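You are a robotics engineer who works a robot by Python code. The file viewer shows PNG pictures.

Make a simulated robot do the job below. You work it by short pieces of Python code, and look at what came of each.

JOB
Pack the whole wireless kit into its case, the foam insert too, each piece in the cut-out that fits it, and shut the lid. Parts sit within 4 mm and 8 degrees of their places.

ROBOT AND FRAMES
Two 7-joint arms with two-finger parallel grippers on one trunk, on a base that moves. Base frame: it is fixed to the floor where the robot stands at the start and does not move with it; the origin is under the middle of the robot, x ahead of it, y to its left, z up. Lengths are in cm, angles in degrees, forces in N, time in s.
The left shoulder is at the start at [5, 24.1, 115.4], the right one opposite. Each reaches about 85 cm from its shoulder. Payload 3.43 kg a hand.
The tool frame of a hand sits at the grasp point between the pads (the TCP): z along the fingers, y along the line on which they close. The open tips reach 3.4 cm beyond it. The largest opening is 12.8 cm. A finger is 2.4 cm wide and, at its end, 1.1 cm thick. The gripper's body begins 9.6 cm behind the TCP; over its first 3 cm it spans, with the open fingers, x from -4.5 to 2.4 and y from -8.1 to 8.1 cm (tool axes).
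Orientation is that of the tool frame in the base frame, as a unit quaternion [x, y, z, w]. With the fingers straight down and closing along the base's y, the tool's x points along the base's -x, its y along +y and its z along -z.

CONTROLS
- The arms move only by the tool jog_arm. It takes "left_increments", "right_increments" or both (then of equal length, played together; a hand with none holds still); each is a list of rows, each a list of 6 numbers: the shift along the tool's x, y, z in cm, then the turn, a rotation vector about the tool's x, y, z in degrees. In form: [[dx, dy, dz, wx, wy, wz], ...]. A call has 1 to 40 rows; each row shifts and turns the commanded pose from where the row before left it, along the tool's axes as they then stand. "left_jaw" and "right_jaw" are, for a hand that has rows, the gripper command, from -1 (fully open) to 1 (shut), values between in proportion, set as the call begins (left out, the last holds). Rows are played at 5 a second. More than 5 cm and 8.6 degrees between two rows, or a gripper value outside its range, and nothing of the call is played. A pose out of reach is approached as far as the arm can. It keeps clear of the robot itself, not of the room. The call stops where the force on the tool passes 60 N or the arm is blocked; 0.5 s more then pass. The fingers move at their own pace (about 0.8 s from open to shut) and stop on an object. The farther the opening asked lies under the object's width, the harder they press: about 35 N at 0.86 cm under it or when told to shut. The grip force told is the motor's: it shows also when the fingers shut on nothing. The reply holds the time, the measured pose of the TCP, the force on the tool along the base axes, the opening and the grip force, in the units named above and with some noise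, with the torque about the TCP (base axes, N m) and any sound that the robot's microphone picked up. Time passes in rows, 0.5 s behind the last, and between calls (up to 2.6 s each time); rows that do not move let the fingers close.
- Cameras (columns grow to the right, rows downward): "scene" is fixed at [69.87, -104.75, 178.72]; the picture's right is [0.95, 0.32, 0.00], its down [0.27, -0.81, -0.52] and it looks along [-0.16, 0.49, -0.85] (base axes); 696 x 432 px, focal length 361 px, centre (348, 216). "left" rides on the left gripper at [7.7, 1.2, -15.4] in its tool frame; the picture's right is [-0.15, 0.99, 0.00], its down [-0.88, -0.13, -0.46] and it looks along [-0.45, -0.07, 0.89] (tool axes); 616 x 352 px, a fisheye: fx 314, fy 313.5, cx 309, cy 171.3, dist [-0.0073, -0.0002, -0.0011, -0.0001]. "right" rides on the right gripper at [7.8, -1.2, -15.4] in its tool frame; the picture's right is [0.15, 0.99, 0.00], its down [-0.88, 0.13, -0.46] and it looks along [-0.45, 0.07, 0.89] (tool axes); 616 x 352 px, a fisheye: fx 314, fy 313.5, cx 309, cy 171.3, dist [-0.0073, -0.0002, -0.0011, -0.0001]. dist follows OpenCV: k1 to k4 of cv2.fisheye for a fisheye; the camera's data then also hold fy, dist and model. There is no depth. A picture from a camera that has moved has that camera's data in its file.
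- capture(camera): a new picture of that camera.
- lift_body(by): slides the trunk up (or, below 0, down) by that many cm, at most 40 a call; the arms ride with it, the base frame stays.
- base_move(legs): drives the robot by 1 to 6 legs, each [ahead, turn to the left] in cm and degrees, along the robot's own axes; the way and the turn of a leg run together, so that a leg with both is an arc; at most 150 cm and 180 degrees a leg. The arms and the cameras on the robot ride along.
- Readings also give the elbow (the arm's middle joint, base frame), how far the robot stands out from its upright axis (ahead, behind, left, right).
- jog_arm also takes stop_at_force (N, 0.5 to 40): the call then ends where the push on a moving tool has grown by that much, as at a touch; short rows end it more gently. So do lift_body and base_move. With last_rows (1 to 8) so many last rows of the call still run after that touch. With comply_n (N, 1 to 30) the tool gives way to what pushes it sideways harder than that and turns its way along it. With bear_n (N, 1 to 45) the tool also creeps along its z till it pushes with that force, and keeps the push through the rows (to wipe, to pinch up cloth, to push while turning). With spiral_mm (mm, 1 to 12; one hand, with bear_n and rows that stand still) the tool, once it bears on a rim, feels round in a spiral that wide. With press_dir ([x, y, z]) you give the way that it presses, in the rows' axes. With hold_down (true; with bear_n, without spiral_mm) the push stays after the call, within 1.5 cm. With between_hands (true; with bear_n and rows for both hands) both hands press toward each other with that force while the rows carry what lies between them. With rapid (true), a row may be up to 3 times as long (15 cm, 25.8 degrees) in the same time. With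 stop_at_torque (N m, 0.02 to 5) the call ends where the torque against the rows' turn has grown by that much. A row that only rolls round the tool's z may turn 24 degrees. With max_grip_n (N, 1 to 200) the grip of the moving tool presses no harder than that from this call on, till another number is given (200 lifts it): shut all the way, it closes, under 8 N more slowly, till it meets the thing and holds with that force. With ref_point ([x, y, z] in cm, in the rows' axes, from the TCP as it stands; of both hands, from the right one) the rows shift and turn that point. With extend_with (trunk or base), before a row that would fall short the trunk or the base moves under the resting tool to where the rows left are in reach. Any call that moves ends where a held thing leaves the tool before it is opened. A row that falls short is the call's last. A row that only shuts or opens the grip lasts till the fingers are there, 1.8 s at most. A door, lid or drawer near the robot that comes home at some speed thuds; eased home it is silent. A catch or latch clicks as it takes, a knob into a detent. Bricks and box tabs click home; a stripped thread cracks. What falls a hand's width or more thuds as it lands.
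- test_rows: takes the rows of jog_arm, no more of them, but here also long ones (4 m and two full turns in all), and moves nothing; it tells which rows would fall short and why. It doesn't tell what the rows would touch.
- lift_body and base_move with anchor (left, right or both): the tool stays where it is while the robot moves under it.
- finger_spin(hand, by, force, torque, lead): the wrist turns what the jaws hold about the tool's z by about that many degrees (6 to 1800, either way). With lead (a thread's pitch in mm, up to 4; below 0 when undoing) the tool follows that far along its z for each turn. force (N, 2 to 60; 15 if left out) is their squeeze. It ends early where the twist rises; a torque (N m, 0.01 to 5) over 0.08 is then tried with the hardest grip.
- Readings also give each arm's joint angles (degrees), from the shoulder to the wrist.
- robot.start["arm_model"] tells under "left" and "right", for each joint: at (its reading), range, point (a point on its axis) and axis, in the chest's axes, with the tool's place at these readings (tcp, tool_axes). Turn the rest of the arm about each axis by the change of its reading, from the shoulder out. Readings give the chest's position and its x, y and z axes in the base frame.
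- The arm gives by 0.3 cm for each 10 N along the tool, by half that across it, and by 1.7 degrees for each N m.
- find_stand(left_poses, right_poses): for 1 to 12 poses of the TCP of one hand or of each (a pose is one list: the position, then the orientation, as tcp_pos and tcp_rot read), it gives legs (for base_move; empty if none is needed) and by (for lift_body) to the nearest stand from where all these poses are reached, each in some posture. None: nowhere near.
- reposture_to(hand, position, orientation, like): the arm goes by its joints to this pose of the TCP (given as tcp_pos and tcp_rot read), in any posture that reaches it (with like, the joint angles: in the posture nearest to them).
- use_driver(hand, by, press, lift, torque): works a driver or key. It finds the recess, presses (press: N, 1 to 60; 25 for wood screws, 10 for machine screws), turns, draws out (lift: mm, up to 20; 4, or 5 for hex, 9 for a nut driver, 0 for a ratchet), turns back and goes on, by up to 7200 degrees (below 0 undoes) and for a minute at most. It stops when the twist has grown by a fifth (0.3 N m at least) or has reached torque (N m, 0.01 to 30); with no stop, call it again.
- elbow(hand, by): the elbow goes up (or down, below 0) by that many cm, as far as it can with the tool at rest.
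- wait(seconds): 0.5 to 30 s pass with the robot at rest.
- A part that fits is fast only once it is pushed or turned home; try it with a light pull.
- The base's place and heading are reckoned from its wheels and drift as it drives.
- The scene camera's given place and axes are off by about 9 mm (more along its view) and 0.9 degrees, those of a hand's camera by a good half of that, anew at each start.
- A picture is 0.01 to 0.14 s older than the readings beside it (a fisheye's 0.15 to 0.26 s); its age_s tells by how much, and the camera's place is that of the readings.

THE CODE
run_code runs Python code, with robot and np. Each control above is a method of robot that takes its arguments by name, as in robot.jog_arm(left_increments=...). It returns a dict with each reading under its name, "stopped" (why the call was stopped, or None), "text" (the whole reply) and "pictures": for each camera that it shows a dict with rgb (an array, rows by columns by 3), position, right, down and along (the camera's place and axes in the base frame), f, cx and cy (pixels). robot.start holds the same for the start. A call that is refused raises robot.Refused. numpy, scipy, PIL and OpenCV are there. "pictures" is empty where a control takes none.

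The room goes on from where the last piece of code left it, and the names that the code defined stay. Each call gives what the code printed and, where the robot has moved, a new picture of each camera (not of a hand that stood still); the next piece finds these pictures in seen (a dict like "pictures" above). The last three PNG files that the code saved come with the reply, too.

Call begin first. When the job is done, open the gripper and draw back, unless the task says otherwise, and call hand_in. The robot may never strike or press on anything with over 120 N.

Request:
begin()

```text
The code runs in /workdir/runs/start0.
t: 0.0
left_tcp_pos: [43.98, -2.44, 109.95]
left_tcp_rot: [-0.001, 1.0, 0.0, 0.0]
left_wrist_force: [-0.5, 0.2, -0.1]
left_moment: [0.03, 0.01, 0.02]
left_opening: 12.82
left_grasp_force: 0.1
left_joint angles: [113.5, 5.6, -88.0, 75.9, 111.9, -99.5, 72.8]
left_elbow: [33.14, 25.19, 127.77]
right_tcp_pos: [27.4, -34.42, 110.7]
right_tcp_rot: [0.001, 1.0, 0.0, 0.0]
right_wrist_force: [0.7, 0.0, -0.4]
right_moment: [0.0, 0.0, 0.0]
right_opening: 12.78
right_grasp_force: 0.1
right_joint angles: [-0.3, 105.0, 35.3, 126.1, -56.0, 107.0, -133.7]
right_elbow: [6.72, -53.75, 124.38]
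trunk travel left (down, up): [-32.5, 7.6]
robot x, y, heading: [0.04, 0.18, -0.3]
stands out: [48.5, 28.0, 30.9, 60.7]
chest position: [0.0, -0.01, 115.5]
chest axes: [[1.0, 0.0, 0.0], [0.0, 1.0, 0.0], [0.0, 0.0, 1.0]]
at 0 s; pictures: scene, right, left
```

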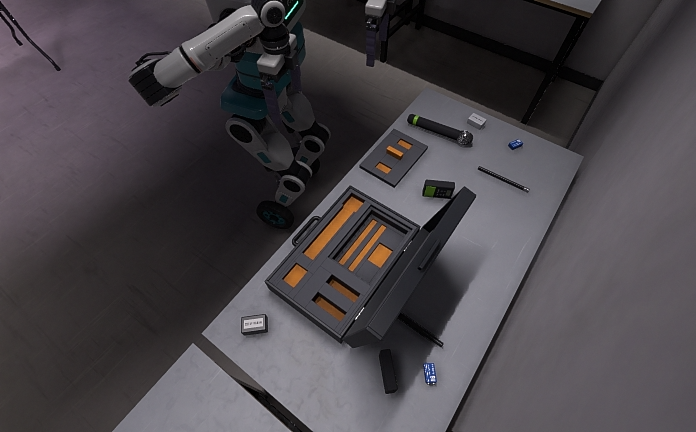

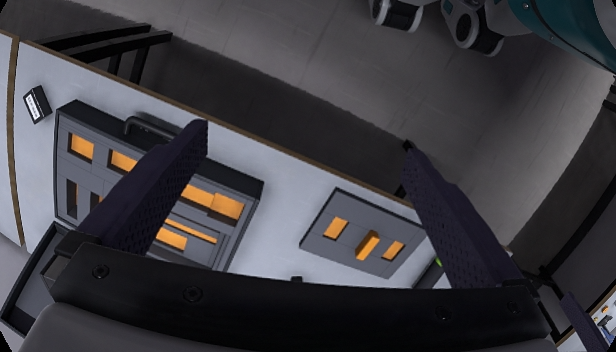

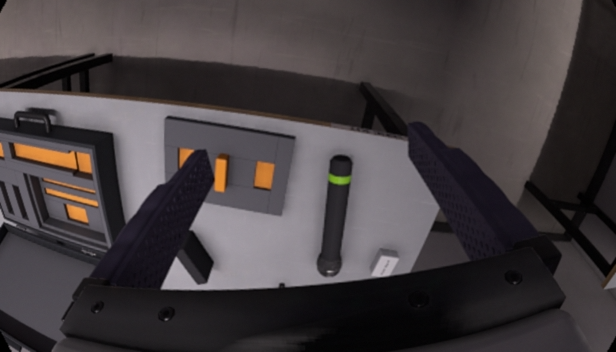

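```python
import numpy as np, cv2
from PIL import Image
print(robot.start.keys())
for k,v in robot.start.items():
    if k not in('pictures','text'): print(k,v)
for k,p in robot.start['pictures'].items():
    print(k,{a:b for a,b in p.items() if a!='rgb'})
def up(p,name,box=None,s=3):
    im=p['rgb'] if isinstance(p,dict) else p
    if box: im=im[box[1]:box[3],box[0]:box[2]]
    im=cv2.resize(im,None,fx=s,fy=s,interpolation=cv2.INTER_CUBIC)
    Image.fromarray(im).save(name)
P=robot.start['pictures']
up(P['scene'],'a.png',(200,80,600,432),4)
```

```text
dict_keys(['stopped', 'text', 't', 'left_tcp_pos', 'left_tcp_rot', 'left_wrist_force', 'left_moment', 'left_opening', 'left_grasp_force', 'left_joint angles', 'left_elbow', 'right_tcp_pos', 'right_tcp_rot', 'right_wrist_force', 'right_moment', 'right_opening', 'right_grasp_force', 'right_joint angles', 'right_elbow', 'trunk travel left (down, up)', 'robot x, y, heading', 'stands out', 'chest position', 'chest axes', 'pictures', 'arm_model'])
stopped None
t 0.0
left_tcp_pos [43.98, -2.44, 109.95]
left_tcp_rot [-0.001, 1.0, 0.0, 0.0]
left_wrist_force [-0.5, 0.2, -0.1]
left_moment [0.03, 0.01, 0.02]
left_opening 12.82
left_grasp_force 0.1
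left_joint angles [113.5, 5.6, -88.0, 75.9, 111.9, -99.5, 72.8]
left_elbow [33.14, 25.19, 127.77]
right_tcp_pos [27.4, -34.42, 110.7]
right_tcp_rot [0.001, 1.0, 0.0, 0.0]
right_wrist_force [0.7, 0.0, -0.4]
right_moment [0.0, 0.0, 0.0]
right_opening 12.78
right_grasp_force 0.1
right_joint angles [-0.3, 105.0, 35.3, 126.1, -56.0, 107.0, -133.7]
right_elbow [6.72, -53.75, 124.38]
trunk travel left (down, up) [-32.5, 7.6]
robot x, y, heading [0.04, 0.18, -0.3]
stands out [48.5, 28.0, 30.9, 60.7]
chest position [0.0, -0.01, 115.5]
chest axes [[1.0, 0.0, 0.0], [0.0, 1.0, 0.0], [0.0, 0.0, 1.0]]
arm_model {'left': {'at': [113.53, 5.57, -88.01, 75.95, 111.94, -99.47, 72.75], 'range': [[-66.0, 170.0], [-23.0, 147.0], [-147.0, 147.0], [2.0, 144.0], [-164.0, 164.0], [-115.0, 115.0], [-172.0, 172.0]], 'point': [[5.0, 17.68, 0.0], [5.0, 24.12, 0.0], [13.49, 25.02, 3.69], [33.44, 25.13, 12.46], [38.0, 16.77, 14.78], [44.0, -2.44, 18.14], [44.0, -2.44, 12.64]], 'axis': [[0.0, -1.0, 0.0], [-0.3992, 0.0, 0.9169], [-0.9125, -0.097, -0.3973], [0.402, -0.0345, -0.915], [-0.2944, 0.9414, -0.1649], [-0.9544, -0.2984, 0.0002], [0.0001, 0.0005, 1.0]], 'slides': [False, False, False, False, False, False, False], 'tcp': [44.0, -2.45, -5.46], 'tool_axes': [[-1.0, -0.002, 0.0001], [-0.002, 1.0, -0.0005], [-0.0001, -0.0005, -1.0]]}, 'right': {'at': [-0.35, 105.02, 35.25, 126.15, -55.96, 107.04, -133.7], 'range': [[-66.0, 170.0], [-23.0, 147.0], [-147.0, 147.0], [2.0, 144.0], [-164.0, 164.0], [-115.0, 115.0], [-172.0, 172.0]], 'point': [[5.0, -17.67, 0.0], [5.0, -24.11, 0.0], [5.01, -33.1, 2.41], [6.69, -53.76, 9.14], [14.01, -48.51, 13.03], [27.49, -34.42, 19.01], [27.5, -34.42, 13.51]], 'axis': [[0.0, -1.0, 0.0], [-1.0, 0.0, 0.006], [0.0016, -0.9658, 0.2592], [-0.5724, 0.2117, 0.7922], [0.6612, 0.6905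, 0.2933], [-0.7223, 0.6916, 0.0], [0.0002, 0.0002, -1.0]], 'slides': [False, False, False, False, False, False, False], 'tcp': [27.5, -34.42, -4.59], 'tool_axes': [[-1.0, 0.0011, -0.0002], [0.0011, 1.0, 0.0002], [0.0002, 0.0002, -1.0]]}}
scene {'position': array([  69.87, -104.75,  178.72]), 'right': array([0.9488, 0.316 , 0.    ]), 'down': array([ 0.2699, -0.8104, -0.5199]), 'along': array([-0.1643,  0.4933, -0.8542]), 'f': 361.2, 'cx': 348.0, 'cy': 216.0, 'age_s': 0.081}
right {'position': array([ 19.82, -35.51, 126.04]), 'right': array([-1.458e-01,  9.893e-01,  2.000e-04]), 'down': array([0.8804, 0.1296, 0.4562]), 'along': array([ 0.4514,  0.0667, -0.8898]), 'f': 314.0, 'cx': 309.0, 'cy': 171.3, 'fy': 313.5, 'dist': array([-0.0073, -0.0002, -0.0011, -0.0001]), 'model': 'fisheye', 'age_s': 0.23}
left {'position': array([ 36.22,  -1.31, 125.14]), 'right': array([ 0.1447,  0.9895, -0.0012]), 'down': array([ 0.8804, -0.1283,  0.4566]), 'along': array([ 0.4517, -0.0671, -0.8896]), 'f': 314.0, 'cx': 309.0, 'cy': 171.3, 'fy': 313.5, 'dist': array([-0.0073, -0.0002, -0.0011, -0.0001]), 'model': 'fisheye', 'age_s': 0.212}
at 0 s; pictures: a.png
```

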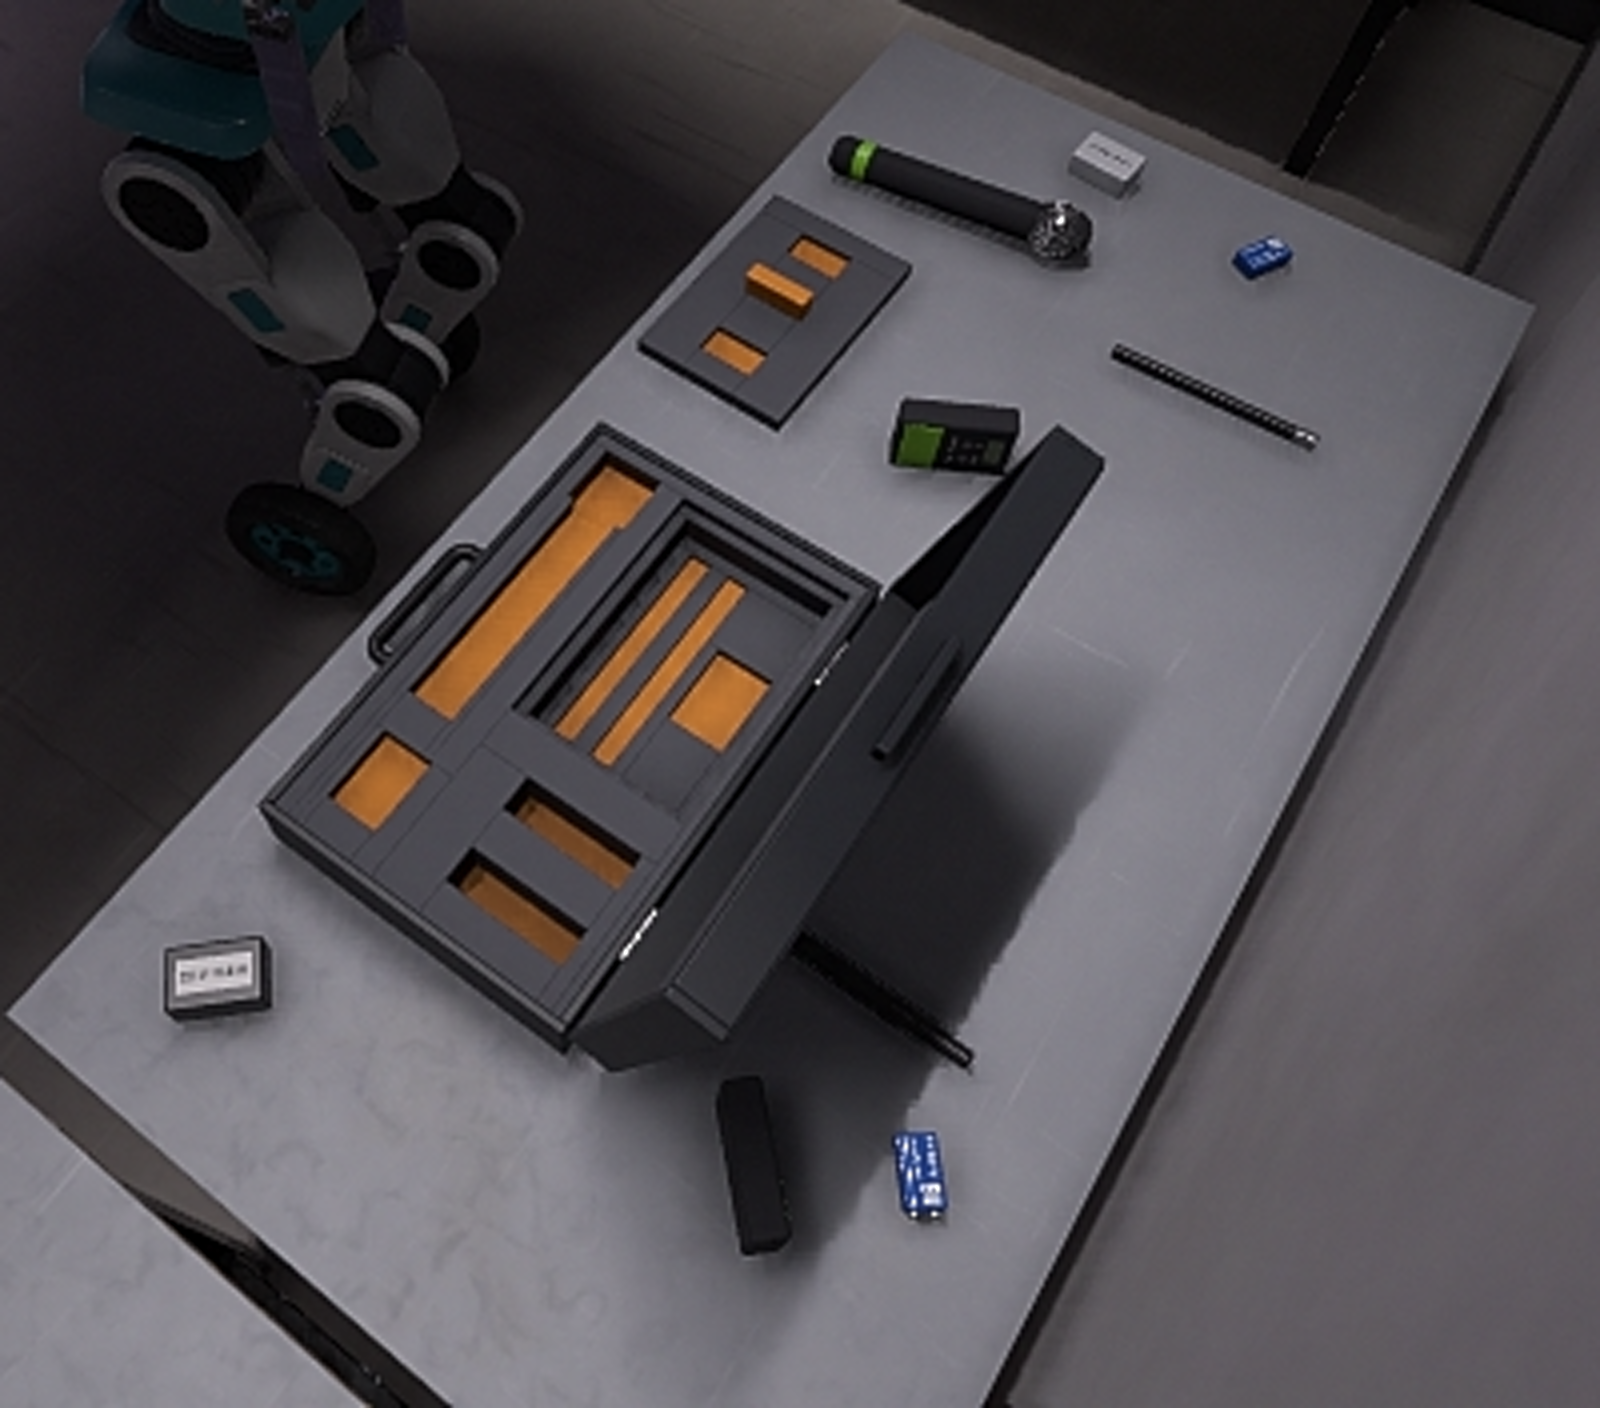

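```python
from scipy.spatial.transform import Rotation as Rot
from scipy.optimize import least_squares
np.set_printoptions(precision=2,suppress=True,linewidth=150)
def ray(p,u,v):
    if p.get('model')=='fisheye':
        x=(u-p['cx'])/p['f']; y=(v-p['cy'])/p['fy']; td=np.hypot(x,y); th=td; k=p['dist']
        for _ in range(10): th=td/(1+k[0]*th**2+k[1]*th**4+k[2]*th**6+k[3]*th**8)
        s=np.sin(th)/td if td>1e-9 else 1
        d=np.array([x*s,y*s,np.cos(th)])
    else:
        d=np.array([(u-p['cx'])/p['f'],(v-p['cy'])/p['f'],1]); d/=np.linalg.norm(d)
    return d[0]*np.array(p['right'])+d[1]*np.array(p['down'])+d[2]*np.array(p['along'])
def proj(p,X):
    X=np.asarray(X,float); D=X-np.array(p['position'])
    x=D@np.array(p['right']);y=D@np.array(p['down']);z=D@np.array(p['along'])
    if p.get('model')=='fisheye':
        r=np.hypot(x,y)+1e-12; th=np.arctan2(r,z);k=p['dist']
        td=th*(1+k[0]*th**2+k[1]*th**4+k[2]*th**6+k[3]*th**8)
        return np.stack([p['cx']+p['f']*td*x/r,p['cy']+p['fy']*td*y/r],-1)
    return np.stack([p['cx']+p['f']*x/z,p['cy']+p['f']*y/z],-1)
def onz(p,u,v,z):
    d=ray(p,u,v);o=np.array(p['position']);return o+d*(z-o[2])/d[2]
def tri(obs):
    A=np.zeros((3,3));b=np.zeros(3)
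    for p,u,v in obs:
        d=ray(p,u,v);M=np.eye(3)-np.outer(d,d);A+=M;b+=M@np.array(p['position'])
    X=np.linalg.solve(A,b)
    return X,[np.round(proj(p,X)-[u,v],1).tolist() for p,u,v in obs]
S=P['scene'];L=P['left'];R_=P['right']
def sc(u,v): return (200+(u+.5)/4-.5,80+(v+.5)/4-.5)
print(tri([(S,*sc(778,196)),(L,295,137),(R_,423,233)]))
print(tri([(S,*sc(640,345)),(L,166,118),(R_,336,188)]))
print(tri([(S,*sc(778,425)),(R_,300,245)]))
print(tri([(S,*sc(912,265)),(L,282,214)]))
print(tri([(S,*sc(1105,155)),(L,386,263)]))
for n,uv in dict(t1=(905,35),t2=(1535,305),t3=(8,1015),mic0=(835,155),mic1=(1085,240),wbox=(1105,165),bat1=(1262,258),ant1a=(1115,350),ant1b=(1315,440),pack1=(955,440),bbox=(218,980),pack2=(755,1165),bat2=(920,1175),ant2=(970,1060),c1=(265,830),c2=(565,1050)).items():
    print(n,onz(S,*sc(*uv),75))
```

```text
(array([54.39, -6.17, 78.8 ]), [[-2.6, 2.4], [0.6, 5.8], [4.4, 0.8]])
(array([ 47.07, -26.53,  78.54]), [[-2.9, 0.8], [2.5, 2.3], [0.8, 3.0]])
(array([ 61.42, -30.78,  78.03]), [[-1.3, 1.3], [2.0, 2.5]])
(array([ 68.2 , -10.45,  79.31]), [[-2.2, 1.0], [2.7, 4.0]])
(array([82.98,  8.17, 80.04]), [[-1.8, 1.5], [2.5, 3.1]])
t1 [61.35 26.39 75.  ]
t2 [125.14   7.95  75.  ]
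t3 [ 23.13 -94.42  75.  ]
mic0 [58.44  6.45 75.  ]
mic1 [84.    2.86 75.  ]
wbox [84.41 13.62 75.  ]
bat1 [100.4    5.88  75.  ]
ant1a [88.61 -9.87 75.  ]
ant1b [106.7  -14.49  75.  ]
pack1 [ 76.65 -24.5   75.  ]
bbox [ 36.03 -87.56  75.  ]
pack2 [ 75.41 -87.31  75.  ]
bat2 [ 85.97 -84.44  75.  ]
ant2 [ 87.74 -76.1   75.  ]
c1 [ 34.43 -76.36  75.  ]
c2 [ 60.98 -84.31  75.  ]
at 0 s; pictures: none, as the robot has not moved
```

```python
import time, pickle
ST=dict(robot.start)
def upd(r):
    global ST
    for k,v in r.items():
        if k not in('pictures',): ST[k]=v
    return r
def pose(h): return np.array(ST[h+'_tcp_pos'],float),Rot.from_quat(ST[h+'_tcp_rot'])
def Rdown(yaw=0,lean=0,roll=0):
    # yaw: heading of the tool's -x about base z; lean>0: fingers point forward (along heading)
    return Rot.from_euler('z',yaw,degrees=True)*Rot.from_euler('y',-lean,degrees=True)*Rot.from_euler('x',roll,degrees=True)*Rot.from_quat([0,1,0,0])
def rows_between(p0,R0,p1,R1,step=3.0,astep=7.0,nmin=1):
    rv=(R0.inv()*R1).as_rotvec()
    n=int(max(nmin,np.ceil(np.linalg.norm(p1-p0)/step),np.ceil(np.degrees(np.linalg.norm(rv))/astep)))
    rows=[];Rk=R0
    for i in range(n):
        rows.append([*Rk.inv().apply((p1-p0)/n),*np.degrees(rv/n)])
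        Rk=Rk*Rot.from_rotvec(rv/n)
    return [[float(x) for x in r] for r in rows]
def path_rows(h,wps,step=3.0,astep=7.0):
    p,R=pose(h);rows=[]
    for w in wps:
        p1=p if w[0] is None else np.array(w[0],float);R1=R if w[1] is None else w[1]
        rows+=rows_between(p,R,p1,R1,step,astep);p,R=p1,R1
    return rows,p,R
def brief(h,r=None):
    p,R=pose(h)
    print(h,'t',ST['t'],'p',p,'zax',R.apply([0,0,1]),'yaw %.1f'%np.degrees(np.arctan2(R.apply([0,1,0])[1],R.apply([0,1,0])[0])-np.pi/2),'F',ST[h+'_wrist_force'],'open',ST[h+'_opening'],'grip',ST[h+'_grasp_force'],'stop',ST['stopped'])
def extra(r):
    for l in r['text'].split('\n'):
        k=l.split(':')[0]
        if k not in robot.start and l.strip(): print('  >',l)
def go(h,wps,step=3.0,astep=7.0,jaw=None,quiet=False,**kw):
    if isinstance(wps,tuple): wps=[wps]
    rows,p1,R1=path_rows(h,wps,step,astep)
    for i in range(0,len(rows),40):
        a={h+'_increments':rows[i:i+40]}
        if jaw is not None:a[h+'_jaw']=float(jaw)
        r=upd(robot.jog_arm(**a,**kw))
        extra(r)
        if r['stopped']: break
    p,R=pose(h)
    if not quiet:
        brief(h);print('   err',p-p1,'%.1f deg'%np.degrees((R.inv()*R1).magnitude()))
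    return r
def test(h,wps,step=50,astep=90):
    if isinstance(wps,tuple): wps=[wps]
    rows,_,_=path_rows(h,wps,step,astep)
    r=robot.test_rows(**{h+'_increments':rows});print(r['text']);return r
PICS=[]
def cap(h):
    r=robot.capture(camera=h);p=dict(r['pictures'][h])
    if 'left_tcp_pos' in r: upd(r)
    if h!='scene':
        p['tcp'],p['R']=pose(h);p['open']=ST[h+'_opening']
    p['hand']=h;p['base']=list(ST['robot x, y, heading']);p['id']=len(PICS);PICS.append(p);return p
r=robot.capture(camera='left');print(r.keys());print(r['text'])
test('left',([55,5,112],Rdown(-17.5,10)))
```

```text
dict_keys(['stopped', 'text', 'taken', 'pictures'])
taken
every row is in reach
at 0 s; pictures: scene
```

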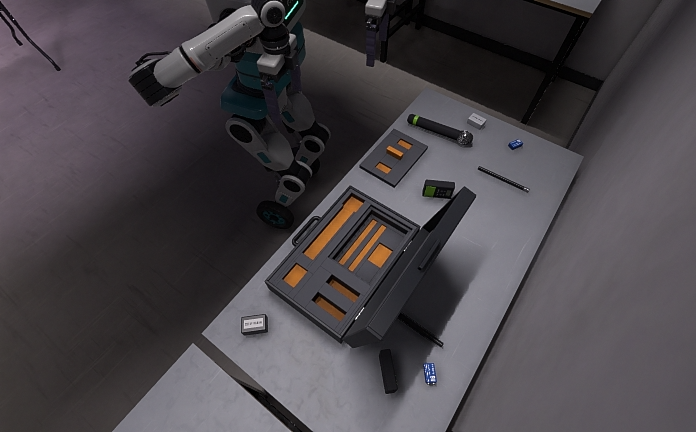

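```python
go('left',([55,5,108],Rdown(-17.5,10)))
upd(robot.wait(seconds=0.5))
p=cap('left');up(p,'a.png',s=2.5)
print({a:b for a,b in p.items() if a!='rgb'})
```

```text
> left joints allow a turn about the tool's z of: [210.0, -130.0]
left t 1.5 p [ 55.14   5.05 108.17] zax [ 0.16 -0.05 -0.99] yaw -17.7 F [0.0, -0.2, -0.6] open 12.82 grip 0.0 stop None
   err [0.14 0.05 0.17] 0.4 deg
{'position': array([ 45.65,   9.17, 121.87]), 'right': array([0.44, 0.9 , 0.02]), 'down': array([ 0.71, -0.36,  0.6 ]), 'along': array([ 0.55, -0.25, -0.8 ]), 'f': 314.0, 'cx': 309.0, 'cy': 171.3, 'fy': 313.5, 'dist': array([-0.01, -0.  , -0.  , -0.  ]), 'model': 'fisheye', 'age_s': 0.227, 'tcp': array([ 55.1 ,   5.05, 108.13]), 'R': Rotation.from_matrix(array([[-0.94,  0.3 ,  0.16],
                            [ 0.3 ,  0.95, -0.05],
                            [-0.17, -0.  , -0.99]])), 'open': 12.82, 'hand': 'left', 'base': [0.04, 0.18, -0.3], 'id': 0}
at 2 s; pictures: scene, left, a.png
```

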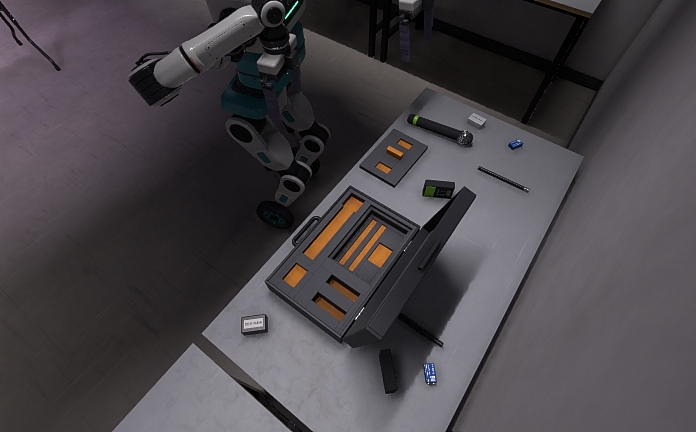

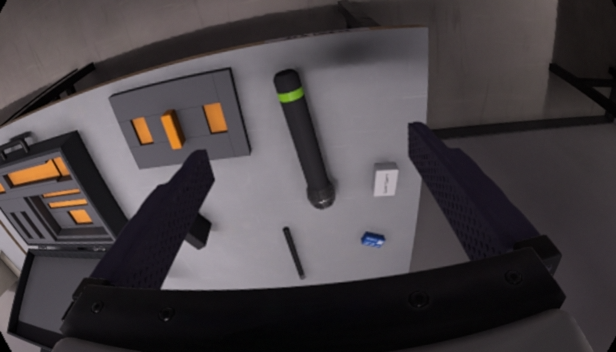

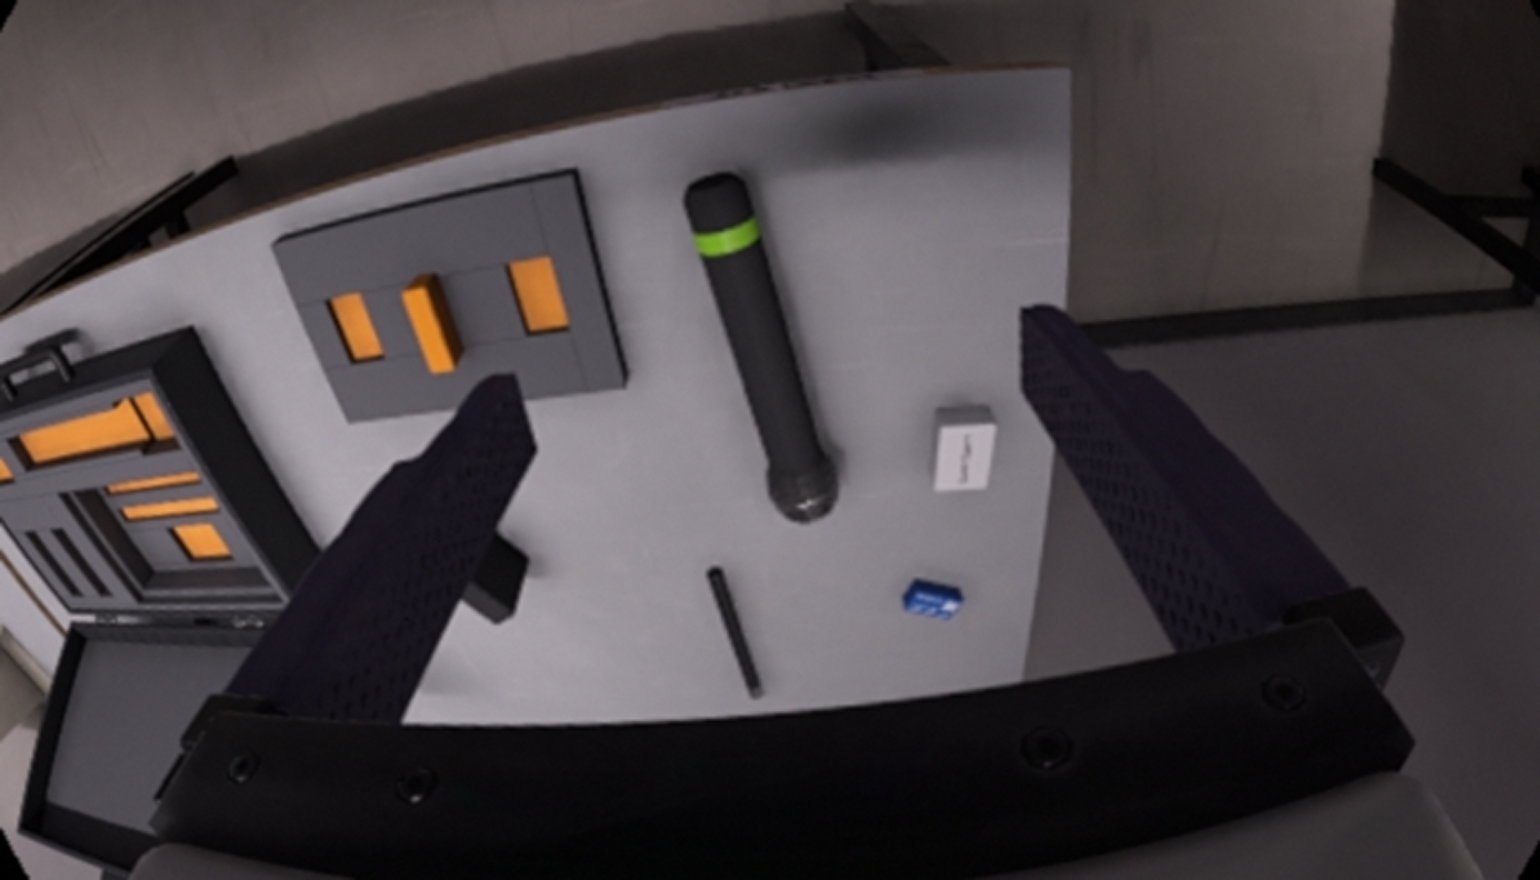

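```python
p=PICS[0]
def s25(u,v): return ((u+.5)/2.5-.5,(v+.5)/2.5-.5)
print(tri([(p,*s25(578,171)),(L,295,137)]))
print(tri([(p,*s25(275,243)),(L,166,118),(R_,336,188)]))
print(tri([(p,*s25(626,385)),(L,282,214)]))
for z in (76,77,78):
    a=onz(p,*s25(1068,70),z);b=onz(p,*s25(400,165),z);c=onz(R_,20,40,z);d=onz(R_,300,163,z)
    print(z,a,b,d,c,np.degrees(np.arctan2(*(a-c)[:2])))
print('wheel',onz(S,275,213,10),onz(R_,395,12,10),onz(R_,480,30,10))
up(S,'a.png',(110,0,420,250),4)
up(R_,'b.png',s=2.5)
print(robot.find_stand(right_poses=[[86,-84,80,*Rdown(-17.5).as_quat()]])['text'])
print(robot.find_stand(left_poses=[[100,6,80,*Rdown(-17.5).as_quat()]])['text'])
```

```text
(array([53.44, -6.08, 78.54]), [[-0.2, 0.5], [0.3, -0.4]])
(array([ 46.38, -26.78,  78.78]), [[0.5, 0.7], [-0.4, -0.9], [0.2, 0.2]])
(array([ 66.8 , -10.61,  79.97]), [[-0.1, 0.1], [0.1, -0.1]])
76 [60.64 22.83 76.  ] [ 47.32 -16.9   76.  ] [ 43.8  -33.57  76.  ] [ 22.88 -97.69  76.  ] 17.397104156552906
77 [60.32 22.54 77.  ] [ 47.29 -16.33  77.  ] [ 43.32 -33.61  77.  ] [ 22.82 -96.44  77.  ] 17.49219492090373
78 [59.99 22.24 78.  ] [ 47.25 -15.76  78.  ] [ 42.84 -33.65  78.  ] [ 22.76 -95.2   78.  ] 17.589676912614753
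wheel [ -1.26 -18.16  10.  ] [ 9.74 -5.41 10.  ] [ 6.86 30.72 10.  ]
legs: [[0.0, -76.0], [61.85, 0.0], [0.0, 136.0]]
by: -20.0
legs: [[30.0, 0.0], [0.0, -60.0]]
by: 0.0
at 2 s; pictures: scene, a.png, b.png
```

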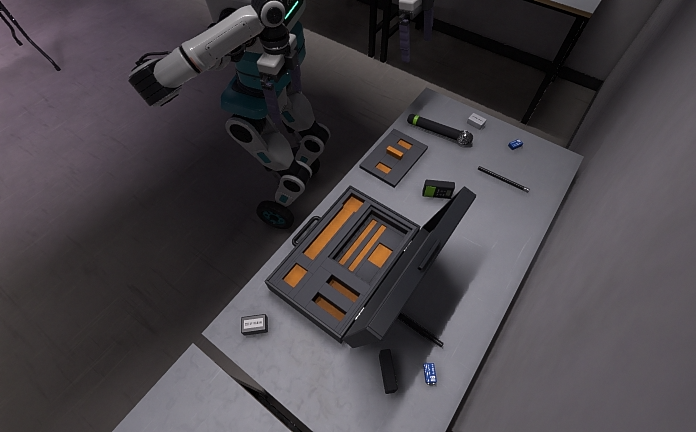

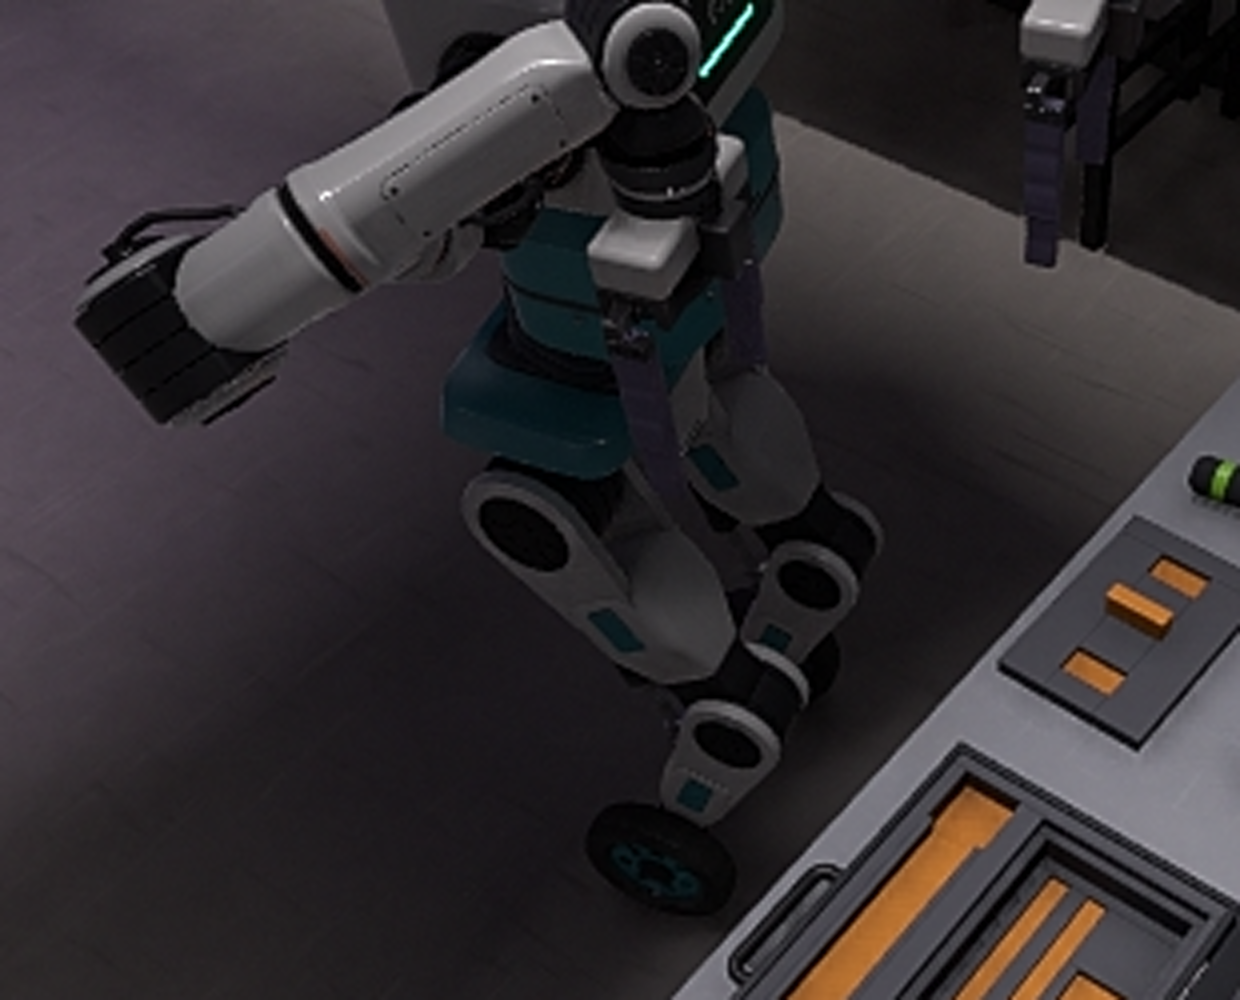

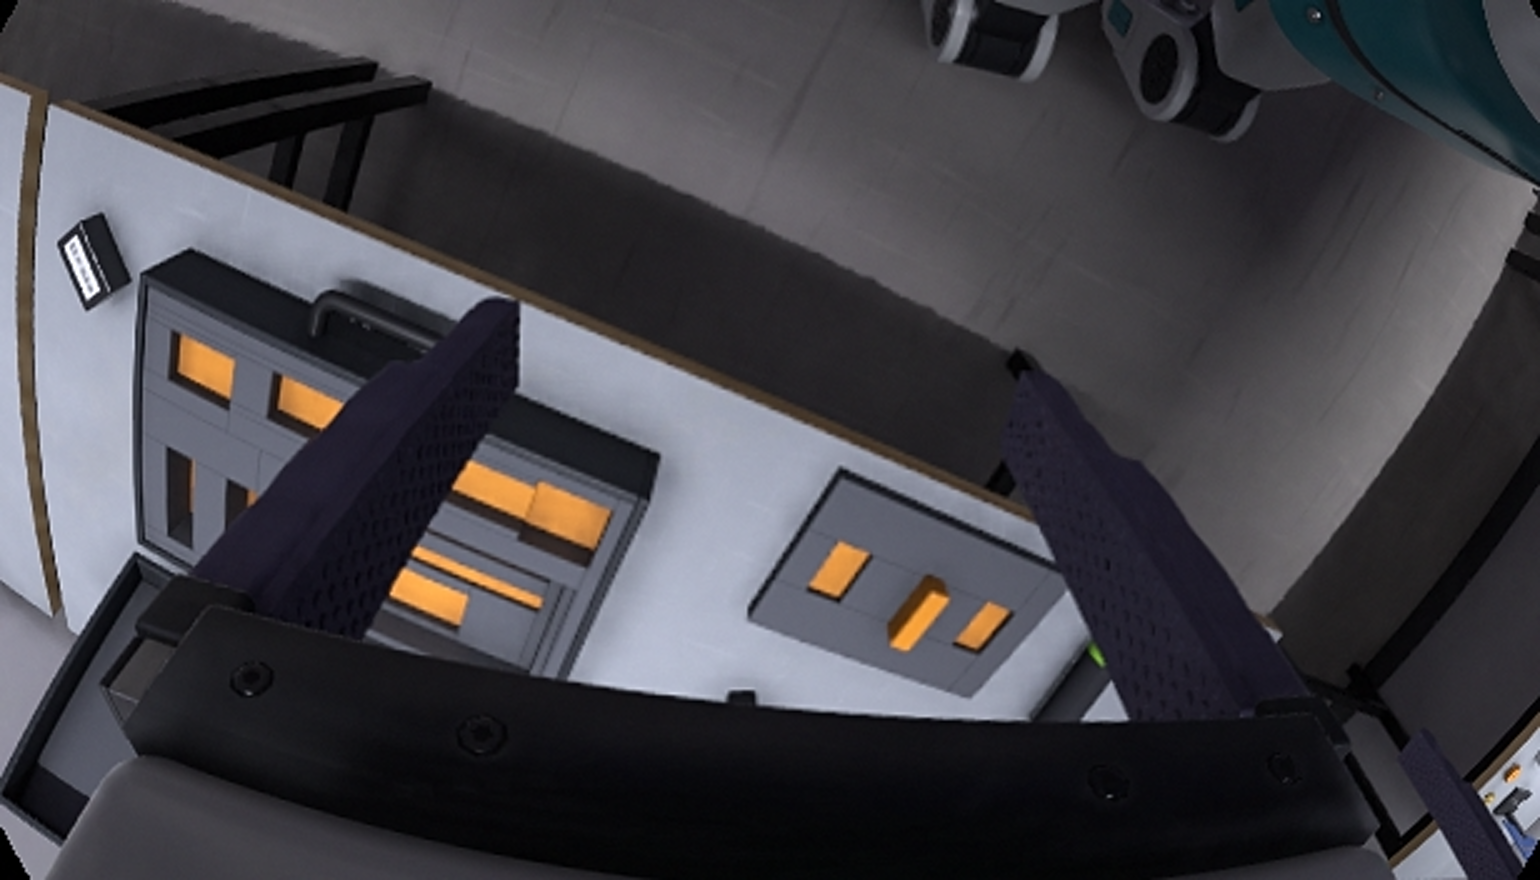

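```python
go('left',([32,22,116],Rdown(0)))
go('right',([32,-26,116],Rdown(0)))
print(ST['stands out'],ST['left_joint angles'],ST['right_joint angles'])
r=upd(robot.base_move(legs=[[0,-69.7],[44.4,0],[0,52.5]]))
print(r['text'])
```

```text
> left joints allow a turn about the tool's z of: [240.0, -110.0]
left t 4.5 p [ 31.82  21.91 115.71] zax [ 0.  0. -1.] yaw 0.1 F [0.2, -0.3, -0.5] open 12.82 grip 0.1 stop None
   err [-0.18 -0.09 -0.29] 0.3 deg
  > right joints allow a turn about the tool's z of: [320.0, -50.0]
right t 5.8 p [ 31.98 -26.09 116.17] zax [-0. -0. -1.] yaw -0.1 F [0.4, 0.3, 0.1] open 12.78 grip 0.0 stop None
   err [-0.02 -0.09  0.17] 0.2 deg
[36.9, 28.0, 53.6, 54.1] [127.9, 52.4, -85.4, 115.3, 127.3, -109.9, 70.6] [-11.6, 130.7, 44.3, 114.1, -42.4, 94.8, -133.2]
t: 13.9
left_tcp_pos: [52.02, -31.67, 115.49]
left_tcp_rot: [0.16, 0.987, 0.001, 0.002]
left_wrist_force: [-0.1, -0.1, -0.2]
left_moment: [-0.01, -0.02, 0.01]
left_opening: 12.82
left_grasp_force: 0.0
left_joint angles: [127.8, 52.5, -85.2, 115.5, 127.4, -109.8, 70.7]
left_elbow: [49.94, -3.92, 128.3]
right_tcp_pos: [37.28, -77.2, 116.23]
right_tcp_rot: [0.162, 0.987, 0.0, -0.001]
right_wrist_force: [0.5, 0.6, -0.2]
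right_moment: [0.01, -0.01, 0.0]
right_opening: 12.78
right_grasp_force: 0.1
right_joint angles: [-11.7, 130.7, 44.3, 114.0, -42.4, 94.8, -133.3]
right_elbow: [10.06, -90.12, 135.98]
trunk travel left (down, up): [-32.5, 7.6]
robot x, y, heading: [15.16, -42.34, -18.2]
stands out: [37.0, 28.0, 53.6, 54.1]
chest position: [15.09, -42.25, 115.39]
chest axes: [[0.9485, -0.3168, 0.0], [0.3168, 0.9485, 0.0003], [-0.0001, -0.0002, 1.0]]
at 14 s; pictures: scene, right, left
```

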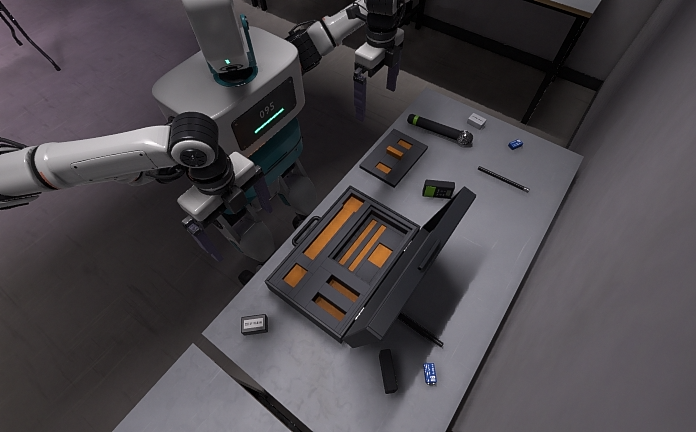

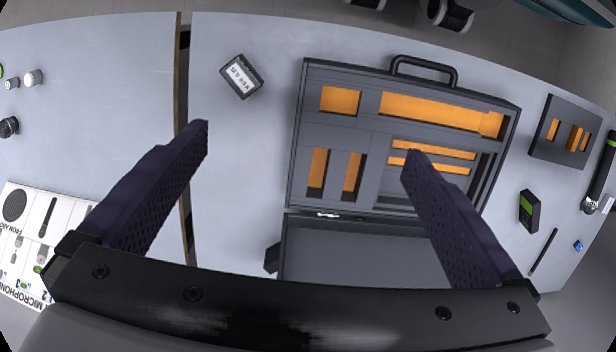

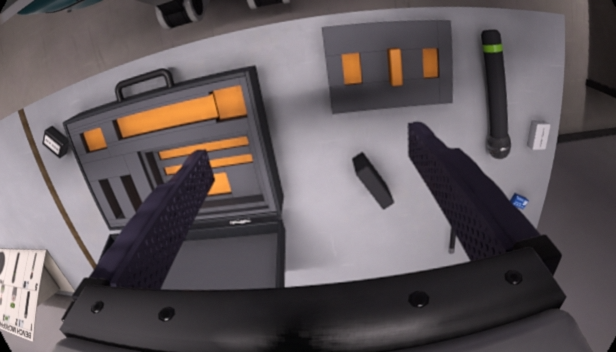

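```python
YT=-17.5
RT=Rot.from_euler('z',YT,degrees=True)
def T(a,b,z): return RT.apply([a,b,z])
def Ti(X): return RT.inv().apply(X)
def RD(yaw=0,lean=0,roll=0): return Rdown(YT+yaw,lean,roll)
def still(h,n=3,**kw): return upd(robot.jog_arm(**{h+'_increments':[[0]*6]*n},**kw))
def snap(h):
    # settle, average the pose over readings, take a picture
    ps=[];qs=[]
    for i in range(2):
        upd(robot.wait(seconds=0.5));a,b=pose(h);ps.append(a);qs.append(b.as_quat())
    p=cap(h);p['tcp']=np.mean(ps,0);p['R']=Rot.from_quat(qs).mean();return p
def sheet(ps,name,s=1.5,cols=2):
    ims=[cv2.resize(p['rgb'] if isinstance(p,dict) else p,None,fx=s,fy=s,interpolation=cv2.INTER_CUBIC) for p in ps]
    while len(ims)%cols: ims.append(np.zeros_like(ims[0]))
    Image.fromarray(np.vstack([np.hstack(ims[i:i+cols]) for i in range(0,len(ims),cols)])).save(name)
go('left',(T(58,-2,112),RD(0)),quiet=True)
CR=[]
for pos,R in [(T(62,-50,104),RD(0,0)),(T(66,-40,98),RD(0,-5)),(T(64,-46,100),RD(40,0)),(T(66,-50,100),RD(75,-5)),(T(62,-42,112),RD(0,-10)),(T(64,-38,102),RD(-40,0))]:
    go('right',(pos,R));CR.append(snap('right'))
print(ST['right_joint angles'])
sheet(CR,'a.png')
```

```text
> left joints allow a turn about the tool's z of: [220.0, -120.0]
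  > right joints allow a turn about the tool's z of: [280.0, -70.0]
right t 17.1 p [ 43.91 -66.46 104.17] zax [ 0.  0. -1.] yaw -17.5 F [-0.4, -0.4, -0.4] open 12.78 grip 0.1 stop None
   err [-0.19 -0.13  0.17] 0.3 deg
  > right hand out of reach, approached as far as the arm can: row 2 (row 2: joint 1, 2 at its end (1 is at the shoulder); short by 1.0 cm and 0.0 degrees)
  > right joints allow a turn about the tool's z of: [270.0, -70.0]
right t 19.0 p [ 46.38 -63.6  102.1 ] zax [-0.03  0.01 -1.  ] yaw -17.7 F [0.5, -0.3, -0.3] open 12.78 grip 0.1 stop None
   err [-4.54 -5.6   4.1 ] 3.5 deg
  > right hand out of reach, approached as far as the arm can: row 4 (row 4: joint 1, 2 at its end (1 is at the shoulder); short by 0.6 cm and 7.0 degrees)
  > right joints allow a turn about the tool's z of: [290.0, -50.0]
right t 20.9 p [ 46.57 -63.55 100.93] zax [-0.01  0.01 -1.  ] yaw 2.4 F [0.2, 0.3, -1.3] open 12.78 grip 0.0 stop None
   err [-0.64 -0.43  0.93] 20.1 deg
  > right hand out of reach, approached as far as the arm can: row 8 (row 8: joint 1, 2, 7 at its end (1 is at the shoulder); short by 0.6 cm and 7.0 degrees)
  > right joints allow a turn about the tool's z of: [340.0, 0.0]
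right t 23.8 p [ 47.6  -66.84 100.27] zax [-0.04 -0.06 -1.  ] yaw 49.6 F [0.1, -0.7, 0.7] open 12.78 grip 0.1 stop None
   err [-0.31  0.69  0.27] 8.0 deg
  > right hand out of reach, approached as far as the arm can: row 1 (row 1: joint 1, 2 at its end (1 is at the shoulder); short by 0.5 cm and 2.0 degrees)
  > right joints allow a turn about the tool's z of: [340.0, 0.0]
right t 25.5 p [ 47.39 -66.34 101.04] zax [-0.05 -0.05 -1.  ] yaw 44.8 F [0.5, 0.4, 0.0] open 12.78 grip 0.0 stop None
   err [  0.89  -7.64 -10.96] 62.6 deg
  > right hand out of reach, approached as far as the arm can: row 1 (row 1: joint 1, 2 at its end (1 is at the shoulder); short by 0.5 cm and 3.0 degrees)
  > right joints allow a turn about the tool's z of: [330.0, 0.0]
right t 27.0 p [ 47.42 -66.15 101.21] zax [-0.05 -0.04 -1.  ] yaw 41.1 F [0.5, -0.1, 0.4] open 12.78 grip 0.1 stop None
   err [ -2.19 -10.66  -0.79] 98.7 deg
[-65.4, 146.8, 79.6, 111.3, -68.6, 89.8, -164.4]
at 28 s; pictures: scene, right, left, a.png
```

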